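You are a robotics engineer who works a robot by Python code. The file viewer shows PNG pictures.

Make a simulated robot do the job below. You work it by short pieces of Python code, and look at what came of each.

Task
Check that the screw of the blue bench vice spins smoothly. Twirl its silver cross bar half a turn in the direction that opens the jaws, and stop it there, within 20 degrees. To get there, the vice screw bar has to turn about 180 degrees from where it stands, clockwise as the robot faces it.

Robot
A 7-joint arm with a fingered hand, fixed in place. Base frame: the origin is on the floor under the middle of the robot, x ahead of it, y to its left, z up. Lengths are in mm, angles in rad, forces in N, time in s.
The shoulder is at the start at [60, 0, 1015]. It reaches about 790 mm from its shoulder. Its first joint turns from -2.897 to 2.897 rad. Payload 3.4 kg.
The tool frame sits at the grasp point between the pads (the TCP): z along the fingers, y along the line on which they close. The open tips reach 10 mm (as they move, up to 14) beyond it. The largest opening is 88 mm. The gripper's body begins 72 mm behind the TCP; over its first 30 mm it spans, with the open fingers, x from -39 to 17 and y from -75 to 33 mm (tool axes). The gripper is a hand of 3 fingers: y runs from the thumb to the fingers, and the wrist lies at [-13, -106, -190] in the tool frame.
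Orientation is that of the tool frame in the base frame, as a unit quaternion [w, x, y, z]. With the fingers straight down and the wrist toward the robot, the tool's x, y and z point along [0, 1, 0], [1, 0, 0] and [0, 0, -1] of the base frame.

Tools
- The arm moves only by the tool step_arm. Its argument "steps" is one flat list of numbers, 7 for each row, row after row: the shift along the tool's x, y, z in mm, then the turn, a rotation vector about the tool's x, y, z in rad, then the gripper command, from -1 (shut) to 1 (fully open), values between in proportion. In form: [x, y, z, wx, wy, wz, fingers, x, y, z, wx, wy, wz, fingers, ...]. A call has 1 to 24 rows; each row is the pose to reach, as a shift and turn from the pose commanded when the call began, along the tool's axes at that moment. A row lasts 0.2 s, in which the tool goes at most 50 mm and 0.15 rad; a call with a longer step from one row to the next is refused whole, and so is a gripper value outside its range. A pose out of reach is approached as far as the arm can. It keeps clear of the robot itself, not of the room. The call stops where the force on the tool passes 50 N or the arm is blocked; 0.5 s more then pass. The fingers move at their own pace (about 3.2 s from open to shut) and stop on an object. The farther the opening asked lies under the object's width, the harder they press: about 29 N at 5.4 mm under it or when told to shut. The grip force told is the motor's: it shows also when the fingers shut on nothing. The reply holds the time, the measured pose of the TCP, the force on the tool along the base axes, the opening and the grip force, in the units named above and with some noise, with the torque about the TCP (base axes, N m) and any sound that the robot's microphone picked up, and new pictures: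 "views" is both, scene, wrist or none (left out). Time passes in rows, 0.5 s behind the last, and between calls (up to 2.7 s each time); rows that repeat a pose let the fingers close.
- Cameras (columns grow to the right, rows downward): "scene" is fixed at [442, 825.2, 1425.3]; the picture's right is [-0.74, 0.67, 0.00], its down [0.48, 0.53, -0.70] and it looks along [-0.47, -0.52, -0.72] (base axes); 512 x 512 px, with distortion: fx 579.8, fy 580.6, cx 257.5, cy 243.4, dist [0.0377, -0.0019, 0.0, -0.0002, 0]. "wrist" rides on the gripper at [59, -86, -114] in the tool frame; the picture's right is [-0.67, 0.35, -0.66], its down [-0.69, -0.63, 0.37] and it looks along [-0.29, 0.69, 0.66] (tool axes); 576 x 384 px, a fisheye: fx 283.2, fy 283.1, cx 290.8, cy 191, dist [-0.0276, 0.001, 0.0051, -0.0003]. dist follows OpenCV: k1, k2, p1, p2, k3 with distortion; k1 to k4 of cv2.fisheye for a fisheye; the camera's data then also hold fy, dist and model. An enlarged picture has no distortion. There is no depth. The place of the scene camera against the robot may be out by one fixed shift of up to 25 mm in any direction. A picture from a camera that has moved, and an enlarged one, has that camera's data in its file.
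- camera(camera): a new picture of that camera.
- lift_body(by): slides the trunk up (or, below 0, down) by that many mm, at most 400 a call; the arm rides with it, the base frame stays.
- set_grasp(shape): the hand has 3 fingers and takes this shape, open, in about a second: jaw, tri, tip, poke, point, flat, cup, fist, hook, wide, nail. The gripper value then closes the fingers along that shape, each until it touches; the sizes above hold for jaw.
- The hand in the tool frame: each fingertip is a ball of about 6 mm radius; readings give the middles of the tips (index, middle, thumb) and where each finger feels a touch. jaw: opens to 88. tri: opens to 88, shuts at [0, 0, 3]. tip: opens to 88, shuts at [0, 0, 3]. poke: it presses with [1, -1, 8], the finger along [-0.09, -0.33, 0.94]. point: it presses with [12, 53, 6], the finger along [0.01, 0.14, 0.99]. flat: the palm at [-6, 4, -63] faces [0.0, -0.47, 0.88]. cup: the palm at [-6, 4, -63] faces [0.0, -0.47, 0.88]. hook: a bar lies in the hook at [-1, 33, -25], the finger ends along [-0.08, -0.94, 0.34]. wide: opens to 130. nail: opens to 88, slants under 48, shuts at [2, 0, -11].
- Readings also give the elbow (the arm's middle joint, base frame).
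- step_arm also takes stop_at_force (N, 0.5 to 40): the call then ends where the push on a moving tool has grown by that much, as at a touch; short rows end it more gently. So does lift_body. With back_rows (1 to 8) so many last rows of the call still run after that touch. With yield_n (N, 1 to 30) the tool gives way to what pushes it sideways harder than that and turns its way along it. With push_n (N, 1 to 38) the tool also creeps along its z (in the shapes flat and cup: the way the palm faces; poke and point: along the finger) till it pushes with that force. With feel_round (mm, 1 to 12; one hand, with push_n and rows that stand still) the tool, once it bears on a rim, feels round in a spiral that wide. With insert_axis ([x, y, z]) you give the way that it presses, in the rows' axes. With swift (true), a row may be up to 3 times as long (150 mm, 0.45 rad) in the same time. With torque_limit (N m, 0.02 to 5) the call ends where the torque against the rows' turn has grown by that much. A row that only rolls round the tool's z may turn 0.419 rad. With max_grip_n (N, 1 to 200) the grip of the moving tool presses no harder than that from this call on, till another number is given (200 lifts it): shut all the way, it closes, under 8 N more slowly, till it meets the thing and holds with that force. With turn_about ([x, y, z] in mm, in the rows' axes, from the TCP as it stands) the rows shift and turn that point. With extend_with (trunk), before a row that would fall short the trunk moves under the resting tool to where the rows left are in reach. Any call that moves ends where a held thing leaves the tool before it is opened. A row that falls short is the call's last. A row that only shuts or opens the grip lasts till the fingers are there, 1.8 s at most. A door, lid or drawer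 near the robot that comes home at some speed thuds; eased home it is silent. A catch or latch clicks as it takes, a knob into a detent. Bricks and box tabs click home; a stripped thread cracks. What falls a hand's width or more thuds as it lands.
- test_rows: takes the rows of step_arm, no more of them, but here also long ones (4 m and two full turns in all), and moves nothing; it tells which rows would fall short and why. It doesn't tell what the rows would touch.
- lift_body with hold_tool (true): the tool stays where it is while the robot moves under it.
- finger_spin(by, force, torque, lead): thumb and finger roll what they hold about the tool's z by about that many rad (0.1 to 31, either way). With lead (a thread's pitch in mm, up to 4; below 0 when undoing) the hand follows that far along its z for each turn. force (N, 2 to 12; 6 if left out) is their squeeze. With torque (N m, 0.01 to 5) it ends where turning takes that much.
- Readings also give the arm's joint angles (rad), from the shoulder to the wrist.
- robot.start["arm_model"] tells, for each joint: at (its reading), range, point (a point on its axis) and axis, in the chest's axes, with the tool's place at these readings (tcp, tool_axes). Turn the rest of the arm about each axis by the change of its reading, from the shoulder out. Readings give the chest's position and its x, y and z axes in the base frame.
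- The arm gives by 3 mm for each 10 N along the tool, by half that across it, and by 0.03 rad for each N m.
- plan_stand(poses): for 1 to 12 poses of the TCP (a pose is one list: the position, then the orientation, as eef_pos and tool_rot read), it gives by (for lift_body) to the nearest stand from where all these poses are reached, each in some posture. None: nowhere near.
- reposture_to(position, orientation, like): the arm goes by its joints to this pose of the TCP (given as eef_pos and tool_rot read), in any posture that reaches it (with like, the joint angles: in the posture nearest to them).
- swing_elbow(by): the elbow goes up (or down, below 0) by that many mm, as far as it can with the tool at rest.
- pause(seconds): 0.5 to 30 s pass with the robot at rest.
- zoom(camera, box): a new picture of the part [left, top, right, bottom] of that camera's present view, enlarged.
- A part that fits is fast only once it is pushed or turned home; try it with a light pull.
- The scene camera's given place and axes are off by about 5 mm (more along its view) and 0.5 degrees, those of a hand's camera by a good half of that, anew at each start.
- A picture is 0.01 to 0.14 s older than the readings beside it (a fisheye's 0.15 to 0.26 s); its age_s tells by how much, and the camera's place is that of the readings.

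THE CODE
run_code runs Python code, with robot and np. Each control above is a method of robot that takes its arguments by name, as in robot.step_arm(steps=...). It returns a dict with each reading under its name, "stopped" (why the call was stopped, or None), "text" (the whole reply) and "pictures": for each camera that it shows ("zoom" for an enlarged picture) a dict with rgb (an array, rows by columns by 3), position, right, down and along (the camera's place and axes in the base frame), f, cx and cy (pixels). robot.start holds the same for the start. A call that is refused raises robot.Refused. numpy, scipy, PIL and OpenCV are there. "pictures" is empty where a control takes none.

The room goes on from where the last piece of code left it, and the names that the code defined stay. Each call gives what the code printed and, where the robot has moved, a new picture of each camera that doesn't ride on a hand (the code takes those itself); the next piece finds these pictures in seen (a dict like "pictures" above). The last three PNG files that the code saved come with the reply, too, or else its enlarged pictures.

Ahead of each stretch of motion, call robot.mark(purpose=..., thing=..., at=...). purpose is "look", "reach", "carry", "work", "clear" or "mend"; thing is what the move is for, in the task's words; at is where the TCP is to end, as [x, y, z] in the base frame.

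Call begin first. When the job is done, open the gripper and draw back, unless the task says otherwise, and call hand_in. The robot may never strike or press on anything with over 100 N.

Request:
begin()

```text
The code runs in /workdir/runs/start0.
t: 0.0
eef_pos: [-67.0, 272.1, 1050.6]
tool_rot: [0.0, 0.706, 0.708, 0.0]
force: [0.2, 0.6, 0.2]
ft_torque: [0.0, 0.01, -0.02]
grip_width: 87.6
gripper_force: 0.0
shape: jaw
fingertips: [[4.7, 49.4, 2.3], [-8.8, 50.3, 2.8], [0.3, -49.8, 1.1]]
joint angles: [-0.545, -0.501, 1.421, 1.785, -0.113, 1.66, 1.89]
elbow: [-60.1, -36.8, 1248.2]
trunk travel left (down, up): [-488.0, 102.0]
chest position: [-1.6, 0.8, 1016.1]
chest axes: [[1.0, 0.0, 0.0014], [0.0, 1.0, -0.0008], [-0.0014, 0.0008, 1.0]]
at 0 s; pictures: scene
```

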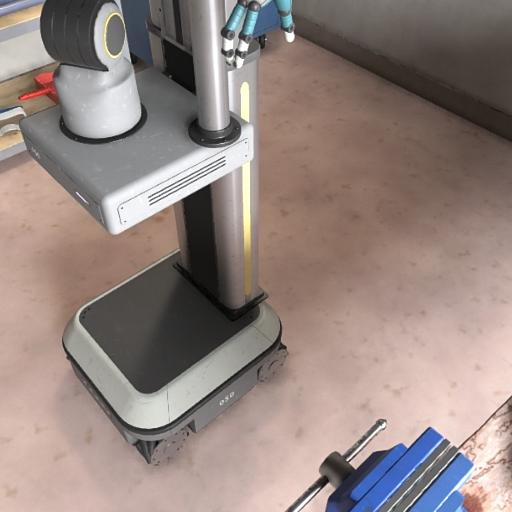

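```python
import numpy as np, json
from PIL import Image
s=robot.start
for k,v in s.items():
    if k not in('pictures','text'): print(k,v)
def info(p):
    return {k:v for k,v in p.items() if k!='rgb'}
r=robot.camera(camera='scene'); sc=r['pictures']['scene']; print(info(sc))
Image.fromarray(sc['rgb']).resize((1024,1024),Image.LANCZOS).save('sc.png')
r=robot.camera(camera='wrist'); w0=r['pictures']['wrist']; print(info(w0))
Image.fromarray(w0['rgb']).resize((1152,768),Image.LANCZOS).save('w.png')
r=robot.zoom(camera='scene',box=[270,370,412,512]); z0=r['pictures']['zoom']; print(info(z0), z0['rgb'].shape)
Image.fromarray(z0['rgb']).save('z.png')
```

```text
stopped None
t 0.0
eef_pos [-67.0, 272.1, 1050.6]
tool_rot [0.0, 0.706, 0.708, 0.0]
force [0.2, 0.6, 0.2]
ft_torque [0.0, 0.01, -0.02]
grip_width 87.6
gripper_force 0.0
shape jaw
fingertips [[4.7, 49.4, 2.3], [-8.8, 50.3, 2.8], [0.3, -49.8, 1.1]]
joint angles [-0.545, -0.501, 1.421, 1.785, -0.113, 1.66, 1.89]
elbow [-60.1, -36.8, 1248.2]
trunk travel left (down, up) [-488.0, 102.0]
chest position [-1.6, 0.8, 1016.1]
chest axes [[1.0, 0.0, 0.0014], [0.0, 1.0, -0.0008], [-0.0014, 0.0008, 1.0]]
arm_model {'at': [-0.54507, -0.50108, 1.42035, 1.78582, -0.11432, 1.65894, 1.88967], 'range': [[-2.86234, 2.86234], [-1.46608, 2.05949], [-2.56563, 2.56563], [0.03491, 2.56563], [-2.86234, 2.86234], [-2.00713, 2.00713], [-3.00197, 3.00197]], 'point': [[61.2, -0.7, -153.3], [61.4, -0.8, 0.3], [29.4, -20.3, 68.8], [-58.9, -34.6, 231.2], [-105.7, 57.7, 249.7], [-169.8, 257.5, 225.2], [-127.8, 257.6, 169.3]], 'axis': [[-0.0014, 0.0008, -1.0], [-0.5185, 0.8551, 0.0014], [-0.4095, -0.2498, 0.8775], [-0.8199, -0.3211, -0.474], [-0.3036, 0.9458, -0.1156], [-0.7592, -0.3134, -0.5705], [0.6003, 0.0018, -0.7998]], 'slides': [False, False,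 False, False, False, False, False], 'tcp': [-64.3, 270.6, 35.2], 'tool_axes': [[-0.0011, 1.0, 0.0015], [1.0, 0.0011, -0.0019], [-0.0019, 0.0015, -1.0]]}
{'position': array([ 442. ,  825.2, 1425.3]), 'right': array([-0.7443,  0.6679,  0.    ]), 'down': array([ 0.4783,  0.533 , -0.6979]), 'along': array([-0.4661, -0.5194, -0.7162]), 'f': 579.8, 'cx': 257.5, 'cy': 243.4, 'fy': 580.6, 'dist': array([ 0.0377, -0.0019,  0.    , -0.0002,  0.    ]), 'model': 'radial', 'age_s': 0.039}
{'position': array([-153.2,  330.8, 1164.8]), 'right': array([ 0.3479, -0.6692,  0.6566]), 'down': array([-0.6288, -0.6861, -0.366 ]), 'along': array([ 0.6953, -0.2855, -0.6595]), 'f': 283.2, 'cx': 290.8, 'cy': 191.0, 'fy': 283.1, 'dist': array([-0.0276,  0.001 ,  0.0051, -0.0003]), 'model': 'fisheye', 'age_s': 0.254}
{'position': array([ 442. ,  825.2, 1425.3]), 'right': array([-0.7443,  0.6679,  0.    ]), 'down': array([ 0.4783,  0.533 , -0.6979]), 'along': array([-0.4661, -0.5194, -0.7162]), 'f': 2099.4, 'cx': -45.1, 'cy': -453.9, 'age_s': 0.039} (512, 512, 3)
at 0 s; pictures: sc.png, w.png, z.png
```

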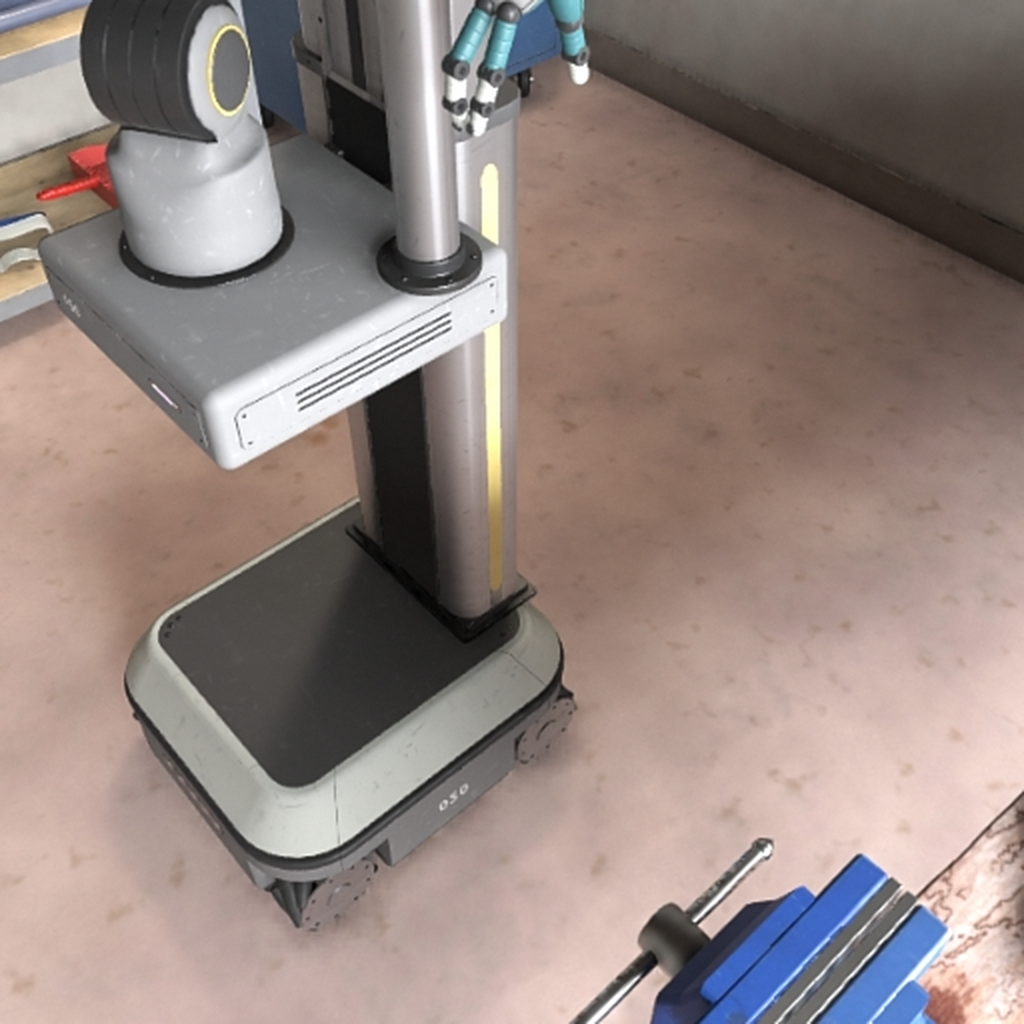

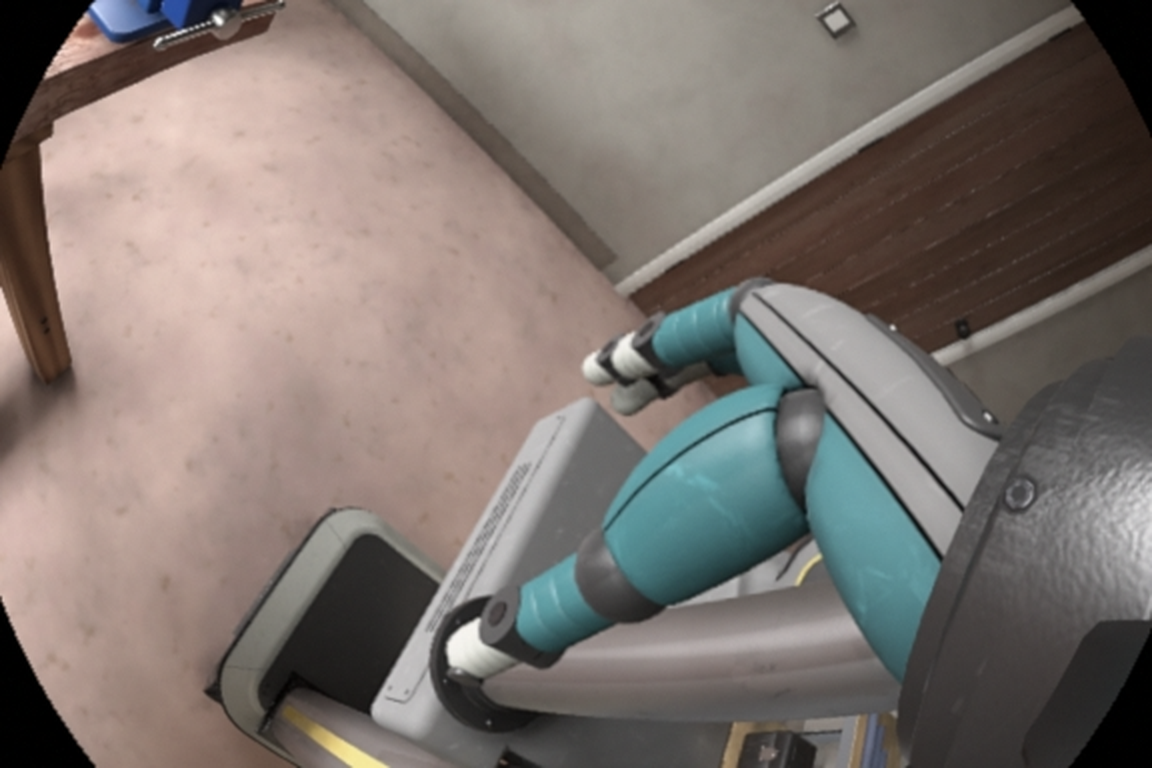

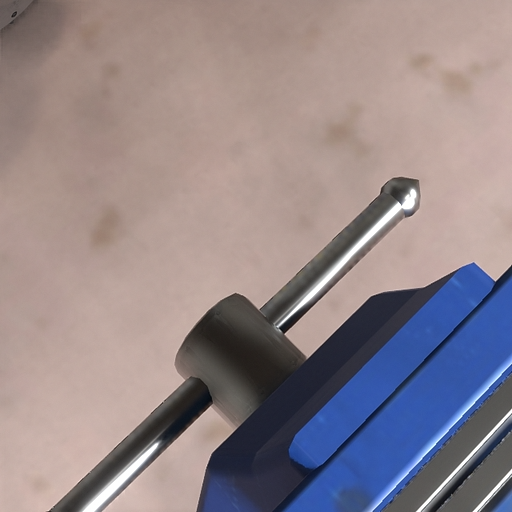

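```python
r=robot.zoom(camera='wrist',box=[60,0,156,64]); z1=r['pictures']['zoom']; print(info(z1), z1['rgb'].shape)
Image.fromarray(z1['rgb']).resize((z1['rgb'].shape[1]*2,z1['rgb'].shape[0]*2),Image.LANCZOS).save('z1.png')
r=robot.zoom(camera='wrist',box=[0,0,200,200]); z2=r['pictures']['zoom']; print(info(z2), z2['rgb'].shape)
Image.fromarray(z2['rgb']).resize((z2['rgb'].shape[1]*2,z2['rgb'].shape[0]*2),Image.LANCZOS).save('z2.png')
r=robot.zoom(camera='scene',box=[272,272,512,512]); z3=r['pictures']['zoom']; print(info(z3), z3['rgb'].shape)
Image.fromarray(z3['rgb']).resize((1024,1024),Image.LANCZOS).save('z3.png')
```

```text
{'position': array([-153.2,  330.8, 1164.8]), 'right': array([ 0.3479, -0.6692,  0.6566]), 'down': array([-0.6288, -0.6861, -0.366 ]), 'along': array([ 0.6953, -0.2855, -0.6595]), 'f': 650.1, 'cx': 944.2, 'cy': 852.3, 'age_s': 0.254} (576, 576, 3)
{'position': array([-153.2,  330.8, 1164.8]), 'right': array([ 0.3479, -0.6692,  0.6566]), 'down': array([-0.6288, -0.6861, -0.366 ]), 'along': array([ 0.6953, -0.2855, -0.6595]), 'f': 262.0, 'cx': 561.7, 'cy': 561.7, 'age_s': 0.254} (576, 576, 3)
{'position': array([ 442. ,  825.2, 1425.3]), 'right': array([-0.7443,  0.6679,  0.    ]), 'down': array([ 0.4783,  0.533 , -0.6979]), 'along': array([-0.4661, -0.5194, -0.7162]), 'f': 1245.8, 'cx': -31.1, 'cy': -60.5, 'age_s': 0.039} (512, 512, 3)
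at 0 s; pictures: z1.png, z2.png, z3.png
```

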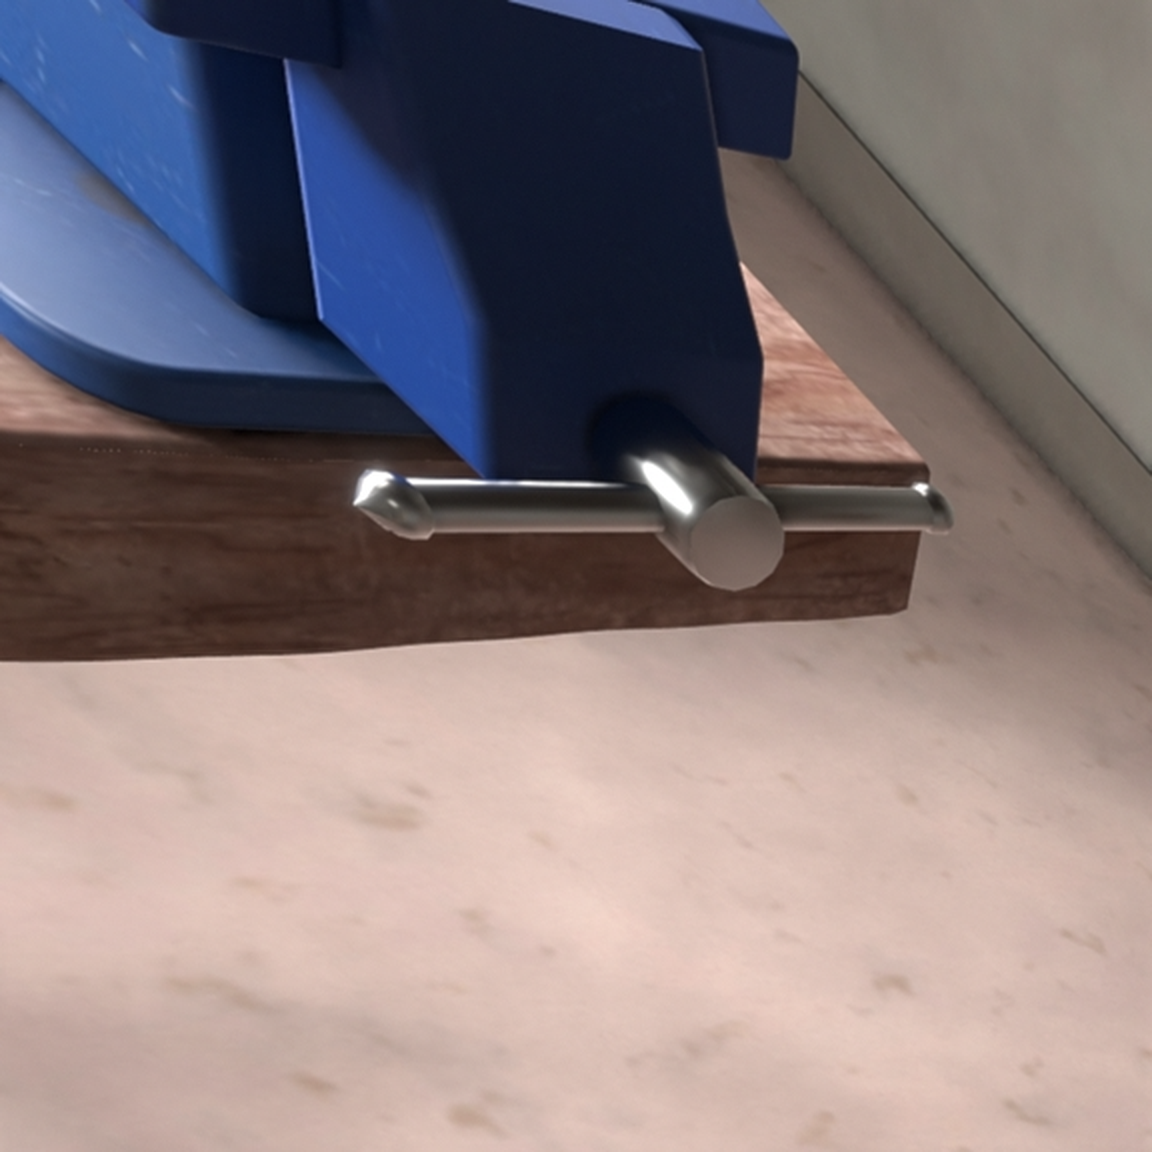

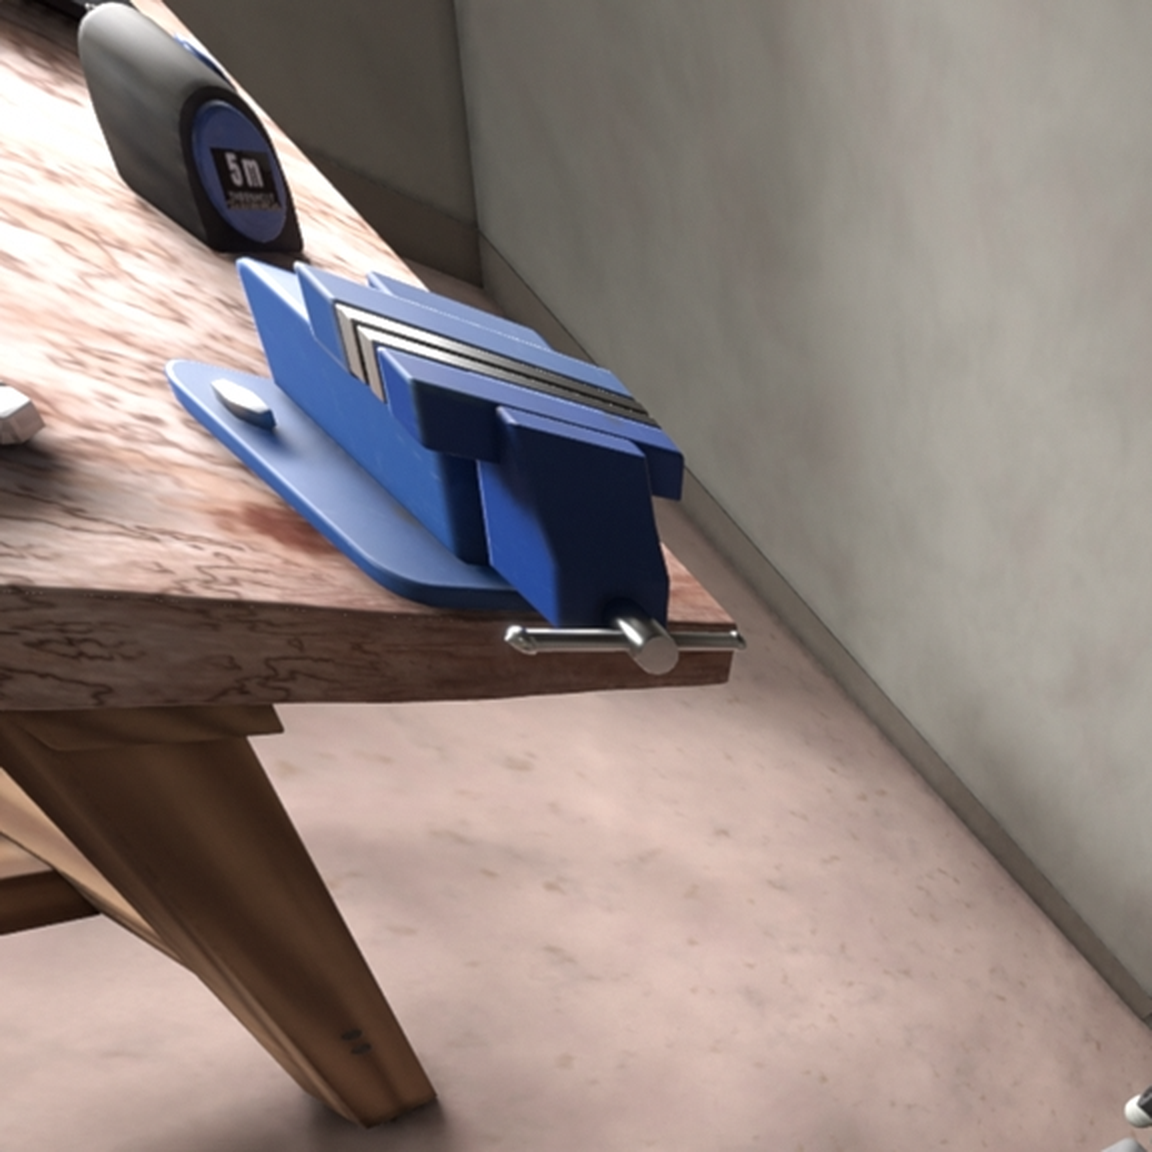

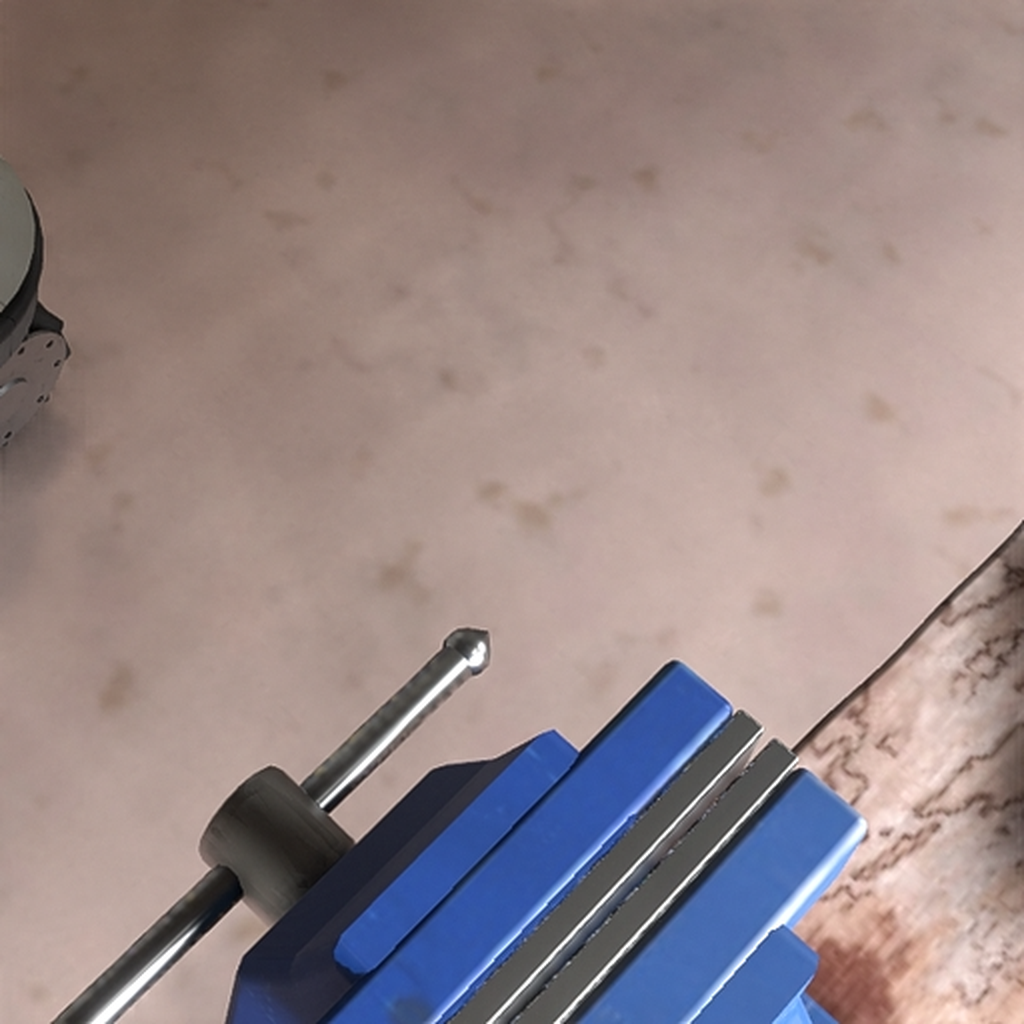

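```python
np.set_printoptions(precision=3,suppress=True)
def ray(p,u,v,sc=1):
    u=(u+0.5)/sc-0.5; v=(v+0.5)/sc-0.5
    d=p['right']*(u-p['cx'])/p['f']+p['down']*(v-p['cy'])/p.get('fy',p['f'])+p['along']
    return np.array(p['position'],float),d/np.linalg.norm(d)
def tri(*rs):
    A=np.zeros((3,3));b=np.zeros(3)
    for o,d in rs:
        M=np.eye(3)-np.outer(d,d);A+=M;b+=M@o
    x=np.linalg.solve(A,b)
    return x,[ (np.eye(3)-np.outer(d,d))@(x-o) for o,d in rs]
def proj(p,X,sc=1):
    d=np.array(X)-p['position']
    z=d@p['along']
    return (np.array([p['f']*(d@p['right'])/z+p['cx'],p.get('fy',p['f'])*(d@p['down'])/z+p['cy']])+0.5)*sc-0.5
print('ball',tri(ray(z3,467,650,2),ray(z1,395,505,2)))
print('hub',tri(ray(z3,272,840,2),ray(z1,705,507,2)))
print('jaw fl',tri(ray(z3,675,660,2),ray(z2,412,380,2)))
print('jaw bl',tri(ray(z3,733,708,2),ray(z2,381,348,2)))
print('fixed bl',tri(ray(z3,866,820,2),ray(z2,296,264,2)))
print('neck fl',tri(ray(z3,555,730,2),ray(z2,510,415,2)))
print('neck fr',tri(ray(z3,333,950,2),ray(z2,641,455,2)))
from scipy.spatial.transform import Rotation as Rot
def Rq(q): return Rot.from_quat([q[1],q[2],q[3],q[0]]).as_matrix()
def qR(R):
    q=Rot.from_matrix(R).as_quat(); return [float(q[3]),float(q[0]),float(q[1]),float(q[2])]
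R0=Rq(s['tool_rot']);p0=np.array(s['eef_pos'])
r=robot.zoom(camera='scene',box=[210,0,310,100]); z4=r['pictures']['zoom']
from PIL import ImageDraw
im=Image.fromarray(z4['rgb']).resize((1024,1024),Image.LANCZOS);d=ImageDraw.Draw(im)
for t in s['fingertips']:
    u,v=proj(z4,p0+R0@np.array(t),2);print(u,v);d.ellipse([u-4,v-4,u+4,v+4],outline='red')
im.save('z4.png')
```

```text
ball (array([130.087, 688.177, 818.338]), [array([-1.619,  1.694,  0.44 ]), array([ 1.619, -1.694, -0.44 ])])
hub (array([206.708, 688.184, 819.816]), [array([-0.856,  0.965,  0.111]), array([ 0.856, -0.965, -0.111])])
jaw fl (array([136.481, 739.965, 898.01 ]), [array([-2.419,  2.335,  1.001]), array([ 2.419, -2.335, -1.001])])
jaw bl (array([136.522, 755.169, 897.714]), [array([-2.039,  1.942,  0.906]), array([ 2.039, -1.942, -0.906])])
fixed bl (array([135.454, 789.851, 897.084]), [array([-2.436,  2.229,  1.241]), array([ 2.436, -2.229, -1.241])])
neck fl (array([171.268, 732.495, 899.778]), [array([-2.185,  2.212,  0.716]), array([ 2.185, -2.212, -0.716])])
neck fr (array([242.924, 731.869, 897.716]), [array([-2.381,  2.596,  0.415]), array([ 2.381, -2.596, -0.415])])
299.96152692565727 558.0169398403953
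227.09492083994422 526.1529433721348
826.2306046613398 300.7134855422805
at 0 s; pictures: z4.png
```

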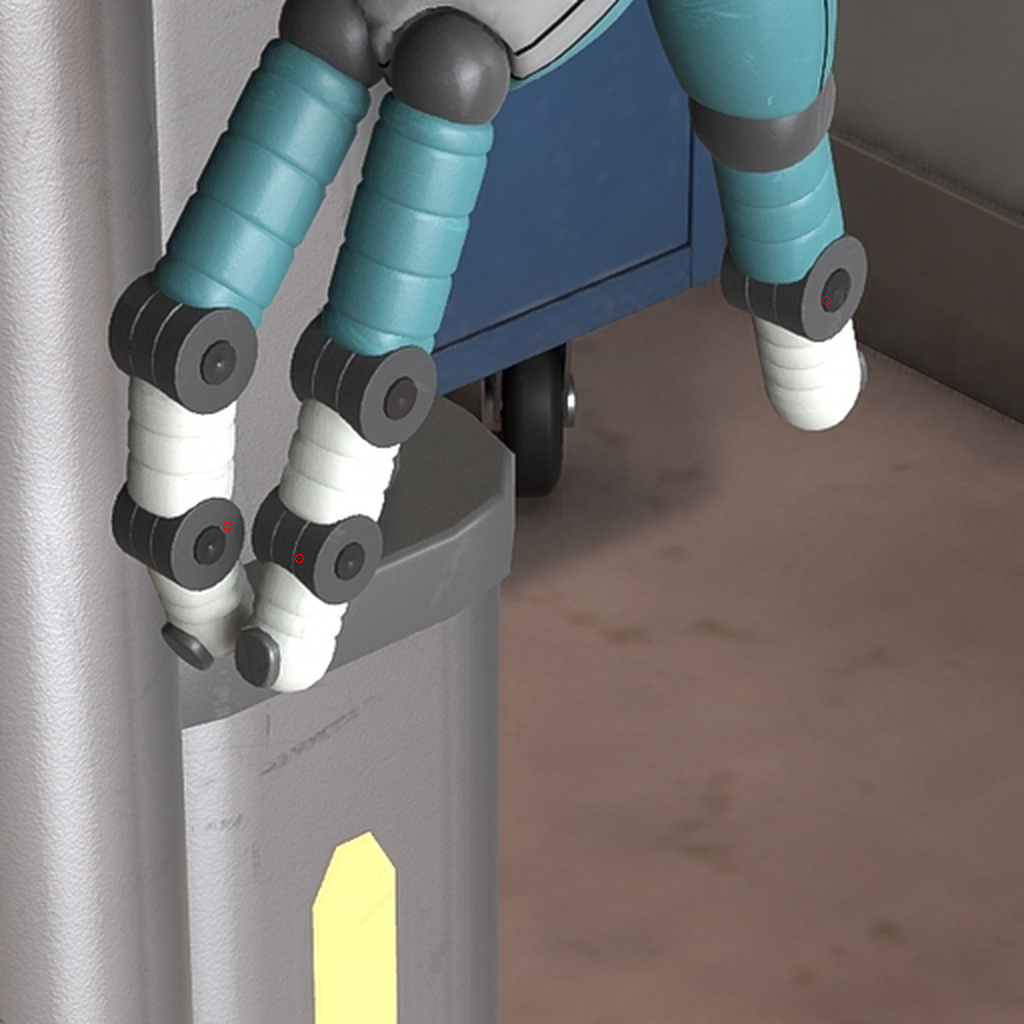

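```python
from scipy.optimize import least_squares
tips=[p0+R0@np.array(t) for t in s['fingertips']]
obs_t=[(0,(291,648)),(2,(812,385))]
pairs=[((z3,467,650),(z1,395,505)),((z3,675,660),(z2,412,380)),((z3,733,708),(z2,381,348)),((z3,866,820),(z2,296,264)),((z3,555,730),(z2,510,415)),((z3,333,950),(z2,641,455)),((z3,272,840),(z1,705,507))]
def sh(p,d):
    q=dict(p);q['position']=p['position']+d;return q
def res(d):
    out=[]
    for i,uv in obs_t:
        o,dd=ray(sh(z4,d),*uv,2); out+=list((np.eye(3)-np.outer(dd,dd))@(tips[i]-o))
    for a,b in pairs[:-1]:
        x,e=tri(ray(sh(a[0],d),a[1],a[2],2),ray(b[0],b[1],b[2],2)); out+=list(e[0])
    return np.r_[out,d*0.02]
so=least_squares(res,np.zeros(3));dS=so.x;print(dS,so.fun)
for a,b in pairs:
    print(tri(ray(sh(a[0],dS),a[1],a[2],2),ray(b[0],b[1],b[2],2))[0])
def onplane(r,ax,val):
    o,d=r;return o+d*(val-o[ax])/d[ax]
yb=tri(ray(sh(z3,dS),467,650,2),ray(z1,395,505,2))[0][1]
print(onplane(ray(z1,925,508,2),1,yb))
for dy in (8,10,12,14): print(dy,onplane(ray(z1,737,543,2),1,yb-dy))
```

```text
[ 4.378  7.258 16.773] [-0.246 -0.05   0.36   0.557 -0.307 -0.362  0.174 -0.182 -0.047 -0.144
  0.139  0.06   0.334 -0.318 -0.148  0.141 -0.129 -0.072 -0.2    0.202
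  0.065 -0.925  1.009  0.161  0.088  0.145  0.335]
[128.228 689.969 818.906]
[134.457 742.52  898.719]
[134.61  758.112 898.342]
[133.793 793.686 897.544]
[169.602 734.905 900.167]
[242.45  734.464 897.305]
[205.862 690.121 819.543]
[280.173 689.969 819.709]
8 [208.839 681.969 816.116]
10 [206.777 679.969 818.102]
12 [204.715 677.969 820.088]
14 [202.653 675.969 822.074]
at 0 s; pictures: none, as the robot has not moved
```

```python
am=s['arm_model'];qa=np.array(am['at']);rng=np.array(am['range']);P=np.array(am['point']);AX=np.array(am['axis']);AX/=np.linalg.norm(AX,axis=1)[:,None]
Rt0=np.array(am['tool_axes']).T;tcp0=np.array(am['tcp'])
Cp=np.array(s['chest position']);Cr=np.array(s['chest axes']).T
def fk(q,dz=0,pts=False):
    R=np.eye(3);t=np.zeros(3);pp=[]
    for i in range(7):
        pp.append(Cp+[0,0,dz]+Cr@(R@P[i]+t))
        Ri=Rot.from_rotvec(AX[i]*(q[i]-qa[i])).as_matrix()
        t=t+R@(P[i]-Ri@P[i]);R=R@Ri
    p=Cp+[0,0,dz]+Cr@(R@tcp0+t);RR=Cr@R@Rt0
    return (p,RR,np.array(pp)) if pts else (p,RR)
def ik(p,R,q0,dz=0,w=1.0):
    def f(q):
        pp,RR=fk(q,dz)
        return np.r_[pp-p,300*Rot.from_matrix(RR@R.T).as_rotvec(),w*(q-q0)]
    so=least_squares(f,np.clip(q0,rng[:,0]+1e-3,rng[:,1]-1e-3),bounds=(rng[:,0],rng[:,1]))
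    return so.x,np.linalg.norm(so.fun[:6])
H=np.array([204.5,690,819.4])
def Ry(a): return Rot.from_rotvec([0,a,0]).as_matrix()
def grasp(up,side,tilt,r=50):
    z=np.array([0,1.,0]);y=np.array([0,0,up*1.]);x=np.cross(y,z)
    R=np.c_[x,y,z]@Rot.from_rotvec([tilt,0,0]).as_matrix()
    return H+[side*r,0,0],R
q0=np.array(s['joint angles'])
for up in (1,-1):
  for side in (-1,1):
    for tilt in (0.0,0.45):
      for dz in (0,-120):
        pg,Rg=grasp(up,side,tilt)
        rv=Rot.from_matrix(R0.T@Rg).as_rotvec()
        q=q0.copy();em=0
        for t in np.linspace(0,1,9)[1:]:
            q,e=ik(p0+(pg-p0)*t,R0@Rot.from_rotvec(rv*t).as_matrix(),q,dz);em=max(em,e)
        qs=q.copy();e2=0
        for a in np.linspace(0,np.pi,9)[1:]:
            q,e=ik(H+Ry(a)@(pg-H),Ry(a)@Rg,q,dz);e2=max(e2,e)
        print(up,side,tilt,dz,'turn %.2f'%np.linalg.norm(rv),'wrist',(pg+Rg@[-13,-106,-190]).round(),qs.round(2),'%.1f'%em,q.round(2),'%.1f'%e2)
```

```text
1 -1 0.0 0 turn 2.09 wrist [168. 500. 713.] [ 1.24 -1.47  2.57  1.06 -2.42  1.2   3.  ] 163.3 [ 1.58 -1.35  2.41  0.95  1.94  0.58  1.66] 175.5
1 -1 0.0 -120 turn 2.09 wrist [168. 500. 713.] [ 1.34 -1.47  2.57  0.82 -2.43  1.16  3.  ] 124.9 [ 1.62 -1.05  2.54  1.01  1.46  0.59  1.94] 132.7
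1 -1 0.45 0 turn 1.86 wrist [168. 473. 807.] [ 1.45 -1.47  2.57  1.11  0.16 -1.12  0.49] 6.8 [ 1.46 -1.47  2.57  0.82  0.68 -0.29  3.  ] 126.3
1 -1 0.45 -120 turn 1.86 wrist [168. 473. 807.] [ 1.13 -1.47  1.98  1.32  0.32 -0.98  0.97] 0.0 [ 1.54 -1.17  2.46  1.2   2.64  0.76  0.97] 79.2
1 1 0.0 0 turn 2.09 wrist [268. 500. 713.] [ 1.41 -1.47  2.57  1.   -2.49  1.15  3.  ] 193.7 [ 1.25 -1.33  2.25  1.17  2.15  0.54  1.68] 214.5
1 1 0.0 -120 turn 2.09 wrist [268. 500. 713.] [ 1.69 -1.47  2.57  0.89  0.2  -1.37  0.53] 24.4 [ 1.39 -0.93  2.57  1.22  1.45  0.41  1.98] 23.1
1 1 0.45 0 turn 1.86 wrist [268. 473. 807.] [ 1.67 -1.47  2.57  1.02 -0.04 -1.1   0.61] 25.1 [ 1.29 -1.47  2.57  0.9   0.75 -0.38  3.  ] 98.1
1 1 0.45 -120 turn 1.86 wrist [268. 473. 807.] [ 1.46 -1.47  2.05  1.09  0.16 -1.04  1.  ] 0.0 [ 1.24 -1.13  2.57  1.13  0.65 -0.29  3.  ] 96.8
-1 -1 0.0 0 turn 2.10 wrist [142. 500. 925.] [ 1.4  -1.2   2.57  1.17  2.03  0.39  1.5 ] 0.0 [ 1.73 -1.47  2.57  1.19  2.86  1.72  3.  ] 263.5
-1 -1 0.0 -120 turn 2.10 wrist [142. 500. 925.] [ 1.3  -0.98  2.41  1.22  1.58  0.49  1.97] 0.0 [ 1.59 -1.06  2.57  1.57  2.86  1.63  3.  ] 253.9
-1 -1 0.45 0 turn 2.37 wrist [142. 473. 832.] [ 1.44 -1.36  2.57  1.16  2.86  0.75  0.76] 28.3 [ 1.56 -1.16  2.57  1.57  2.86  1.34  3.  ] 251.4
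-1 -1 0.45 -120 turn 2.37 wrist [142. 473. 832.] [-0.97  1.07  0.64  1.38 -0.23 -0.49  2.75] 0.0 [-0.59  1.99  1.91  1.09  1.18  0.12  3.  ] 0.0
-1 1 0.0 0 turn 2.10 wrist [242. 500. 925.] [ 1.64 -1.3   2.57  0.95  1.83  0.52  1.62] 0.0 [ 1.61 -1.47  2.57  1.21  2.86  1.74  3.  ] 257.5
-1 1 0.0 -120 turn 2.10 wrist [242. 500. 925.] [ 1.57 -1.07  2.44  1.01  1.54  0.63  1.94] 0.0 [ 1.43 -0.95  2.57  1.71  2.86  1.61  3.  ] 240.6
-1 1 0.45 0 turn 2.37 wrist [242. 473. 832.] [-0.78  1.61  0.9   0.95 -1.02 -0.36  3.  ] 0.0 [-0.71  2.06  1.56  1.05  1.67  0.5   2.62] 23.3
-1 1 0.45 -120 turn 2.37 wrist [242. 473. 832.] [-0.6   1.44  1.18  1.2  -0.34 -0.19  2.23] 0.0 [-0.64  2.04  1.84  1.32  2.34  0.3   1.8 ] 0.6
at 0 s; pictures: none, as the robot has not moved
```

```python
def rows_from(pc,Rc,poses):
    out=[]
    for p,R,g in poses:
        out+=list(Rc.T@(p-pc))+list(Rot.from_matrix(Rc.T@R).as_rotvec())+[g]
    return [float(x) for x in out]
for up in (1,-1):
  for side in (-1,1):
    for tilt in (0.0,0.3,0.6):
        pg,Rg=grasp(up,side,tilt)
        poses=[(pg-[0,80,0],Rg,0),(pg,Rg,0)]+[(H+Ry(a)@(pg-H),Ry(a)@Rg,0) for a in np.linspace(0,np.pi,13)[1:]]
        try:
            r=robot.test_rows(steps=rows_from(p0,R0,poses)); print(up,side,tilt,r['text'])
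        except robot.Refused as e: print('ref',e)
        r=robot.plan_stand(poses=[[float(x) for x in p]+qR(R) for p,R,g in poses[:2]+poses[3::2]]);print('   ',r['text'])
```

```text
1 -1 0.0 would fall short: row 1, 2, 3, 4, 5, 6, 7, 8, 9, 10, 11, 12, 13, 14 (row 1: the arm would meet the robot's body; short by 464.0 mm and 2.077 rad; another posture of the arm reaches the last pose; with extend_with the robot looks for a place from which the rows are in reach)
fingertips at the last pose, as now bent (base frame): [[261.0, 691.0, 770.0], [247.0, 692.0, 769.0], [256.0, 690.0, 869.0]]
    by: -200.0
1 -1 0.3 would fall short: row 1, 2, 3, 4, 5, 6, 7, 8, 9, 10, 11, 12, 13, 14 (row 1: the arm would meet the robot's body; short by 462.0 mm and 1.92 rad; another posture of the arm reaches the last pose; with extend_with the robot looks for a place from which the rows are in reach)
fingertips at the last pose, as now bent (base frame): [[261.0, 705.0, 773.0], [247.0, 707.0, 772.0], [256.0, 675.0, 867.0]]
    by: -200.0
1 -1 0.6 would fall short: row 1, 2, 3, 4, 5, 6, 7, 8, 9, 10, 11, 12, 13, 14 (row 1: the arm would meet the robot's body; short by 456.0 mm and 1.745 rad; another posture of the arm reaches the last pose; with extend_with the robot looks for a place from which the rows are in reach)
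fingertips at the last pose, as now bent (base frame): [[261.0, 718.0, 780.0], [247.0, 720.0, 780.0], [256.0, 661.0, 861.0]]
    by: -200.0
1 1 0.0 would fall short: row 1, 2, 3, 4, 5, 6, 7, 8, 9, 10, 11, 12, 13, 14 (row 1: the arm would meet the robot's body; short by 517.0 mm and 2.077 rad; another posture of the arm reaches the last pose; with extend_with the robot looks for a place from which the rows are in reach)
fingertips at the last pose, as now bent (base frame): [[161.0, 691.0, 770.0], [147.0, 692.0, 769.0], [156.0, 690.0, 869.0]]
    by: None
1 1 0.3 would fall short: row 1, 2, 3, 4, 5, 6, 7, 8, 9, 10, 11, 12, 13, 14 (row 1: the arm would meet the robot's body; short by 511.0 mm and 1.885 rad; another posture of the arm reaches the last pose; with extend_with the robot looks for a place from which the rows are in reach)
fingertips at the last pose, as now bent (base frame): [[161.0, 706.0, 773.0], [147.0, 707.0, 772.0], [156.0, 675.0, 867.0]]
    by: -200.0
1 1 0.6 would fall short: row 1, 2, 3, 4, 5, 6, 7, 8, 9, 10, 11, 12, 13, 14 (row 1: the arm would meet the robot's body; short by 508.0 mm and 1.745 rad; another posture of the arm reaches the last pose; with extend_with the robot looks for a place from which the rows are in reach)
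fingertips at the last pose, as now bent (base frame): [[161.0, 718.0, 780.0], [147.0, 720.0, 780.0], [156.0, 662.0, 861.0]]
    by: -200.0
-1 -1 0.0 would fall short: row 1, 2, 3, 4, 5, 6, 7, 8, 9, 10, 11, 12, 13, 14 (row 1: the arm would meet the robot's body; short by 449.0 mm and 2.025 rad; the last pose is in reach with the trunk moved by -150.0 mm; with extend_with the robot looks for a place from which the rows are in reach)
fingertips at the last pose, as now bent (base frame): [[251.0, 691.0, 868.0], [265.0, 692.0, 869.0], [256.0, 690.0, 769.0]]
    by: None
-1 -1 0.3 would fall short: row 1, 2, 3, 4, 5, 6, 7, 8, 9, 10, 11, 12, 13, 14 (row 1: the arm would meet the robot's body; short by 451.0 mm and 2.199 rad; another posture of the arm reaches the last pose; with extend_with the robot looks for a place from which the rows are in reach)
fingertips at the last pose, as now bent (base frame): [[251.0, 705.0, 865.0], [265.0, 707.0, 866.0], [256.0, 675.0, 771.0]]
    by: -200.0
-1 -1 0.6 would fall short: row 1, 2, 3, 4, 5, 6, 7, 8, 9, 10, 11, 12, 13, 14 (row 1: the arm would meet the robot's body; short by 452.0 mm and 2.391 rad; another posture of the arm reaches the last pose; with extend_with the robot looks for a place from which the rows are in reach)
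fingertips at the last pose, as now bent (base frame): [[251.0, 718.0, 858.0], [265.0, 720.0, 859.0], [256.0, 662.0, 777.0]]
    by: -200.0
-1 1 0.0 would fall short: row 1, 2, 3, 4, 5, 6, 7, 8, 9, 10, 11, 12, 13, 14 (row 1: the arm would meet the robot's body; short by 507.0 mm and 2.042 rad; the last pose is in reach with the trunk moved by -150.0 mm; with extend_with the robot looks for a place from which the rows are in reach)
fingertips at the last pose, as now bent (base frame): [[151.0, 691.0, 868.0], [165.0, 692.0, 869.0], [156.0, 690.0, 769.0]]
    by: None
-1 1 0.3 would fall short: row 1, 2, 3, 4, 5, 6, 7, 8, 9, 10, 11, 12, 13, 14 (row 1: the arm would meet the robot's body; short by 507.0 mm and 2.217 rad; another posture of the arm reaches the last pose; with extend_with the robot looks for a place from which the rows are in reach)
fingertips at the last pose, as now bent (base frame): [[151.0, 705.0, 865.0], [165.0, 707.0, 866.0], [156.0, 675.0, 771.0]]
    by: -200.0
-1 1 0.6 would fall short: row 1, 2, 3, 4, 5, 6, 7, 8, 9, 10, 11, 12, 13, 14 (row 1: the arm would meet the robot's body; short by 508.0 mm and 2.409 rad; another posture of the arm reaches the last pose; with extend_with the robot looks for a place from which the rows are in reach)
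fingertips at the last pose, as now bent (base frame): [[151.0, 718.0, 858.0], [165.0, 720.0, 859.0], [156.0, 662.0, 777.0]]
    by: -200.0
at 0 s; pictures: scene
```

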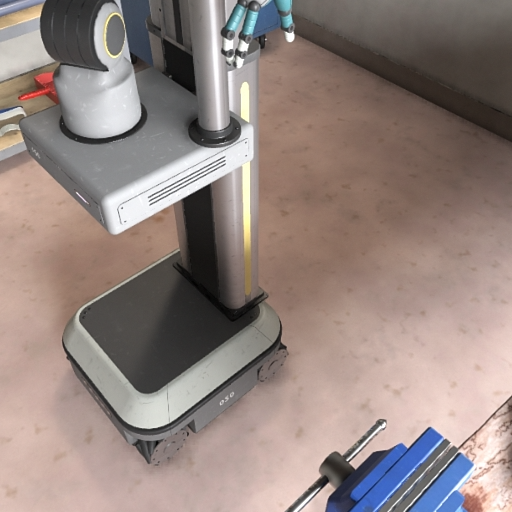

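```python
scs=sh(sc,dS)
for z in (840,850,863): print(onplane(ray(scs,214,130),2,z),onplane(ray(scs,103,120),2,z),onplane(ray(scs,110,205),2,z))
print(fk(q0,0,True)[2])
for d in ([100,0,0],[0,100,0],[100,100,0],[0,0,50],[0,0,-50],[100,100,50],[200,200,0],[100,200,-50]):
    r=robot.test_rows(steps=rows_from(p0,R0,[(p0+d,R0,1)]));print(d,r['text'].split('\n')[0])
print({k:v for k,v in r.items() if k!='pictures'})
r=robot.zoom(camera='wrist',box=[200,200,500,384]); zz=r['pictures']['zoom'];Image.fromarray(zz['rgb']).save('zz.png')
```

```text
[-76.568 133.076 840.   ] [ 54.704 -27.029 840.   ] [169.275 181.393 840.   ]
[-67.882 144.693 850.   ] [ 61.209 -12.753 850.   ] [173.877 192.207 850.   ]
[-56.591 159.794 863.   ] [ 69.666   5.805 863.   ] [179.86  206.265 863.   ]
[[  59.815   -0.023  862.886]
 [  59.8      0.    1016.487]
 [  27.707  -19.44  1084.96 ]
 [ -60.828  -33.604 1247.244]
 [-107.733   58.662 1265.646]
 [-171.981  258.395 1240.98 ]
 [-129.963  258.408 1185.093]]
[100, 0, 0] would fall short: row 1 (row 1: the arm would meet the robot's body; short by 85.0 mm and 0.0 rad; no clear posture reaches the last pose from here; it does with the tool turned by [0.0, 0.262, 0.0] rad about the base axes; with extend_with the robot looks for a place from which the rows are in reach)
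[0, 100, 0] would fall short: row 1 (row 1: the arm would meet the robot's body; short by 66.0 mm and 0.0 rad; another posture of the arm reaches the last pose; with extend_with the robot looks for a place from which the rows are in reach)
[100, 100, 0] would fall short: row 1 (row 1: the arm would meet the robot's body; short by 124.0 mm and 0.0 rad; another posture of the arm reaches the last pose; with extend_with the robot looks for a place from which the rows are in reach)
[0, 0, 50] every row is in reach
[0, 0, -50] would fall short: row 1 (row 1: the arm would meet the robot's body; short by 48.0 mm and 0.0 rad; no clear posture reaches the last pose from here; it does with the tool turned by [-0.262, 0.0, 0.0] rad about the base axes; with extend_with the robot looks for a place from which the rows are in reach)
[100, 100, 50] would fall short: row 1 (row 1: the arm would meet the robot's body; short by 132.0 mm and 0.0 rad; another posture of the arm reaches the last pose; with extend_with the robot looks for a place from which the rows are in reach)
[200, 200, 0] would fall short: row 1 (row 1: the arm would meet the robot's body; short by 265.0 mm and 0.0 rad; another posture of the arm reaches the last pose; with extend_with the robot looks for a place from which the rows are in reach)
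[100, 200, -50] would fall short: row 1 (row 1: the arm would meet the robot's body; short by 212.0 mm and 0.0 rad; another posture of the arm reaches the last pose; with extend_with the robot looks for a place from which the rows are in reach)
{'stopped': None, 'text': "would fall short: row 1 (row 1: the arm would meet the robot's body; short by 212.0 mm and 0.0 rad; another posture of the arm reaches the last pose; with extend_with the robot looks for a place from which the rows are in reach)\nfingertips at the last pose, as now bent (base frame): [[83.0, 476.0, 998.0], [84.0, 462.0, 997.0], [-16.0, 471.0, 999.0]]", 'would fall short': "row 1 (row 1: the arm would meet the robot's body; short by 212.0 mm and 0.0 rad; another posture of the arm reaches the last pose; with extend_with the robot looks for a place from which the rows are in reach)", 'fingertips at the last pose, as now bent (base frame)': [[83.0, 476.0, 998.0], [84.0, 462.0, 997.0], [-16.0, 471.0, 999.0]]}
at 0 s; pictures: scene, zz.png
```

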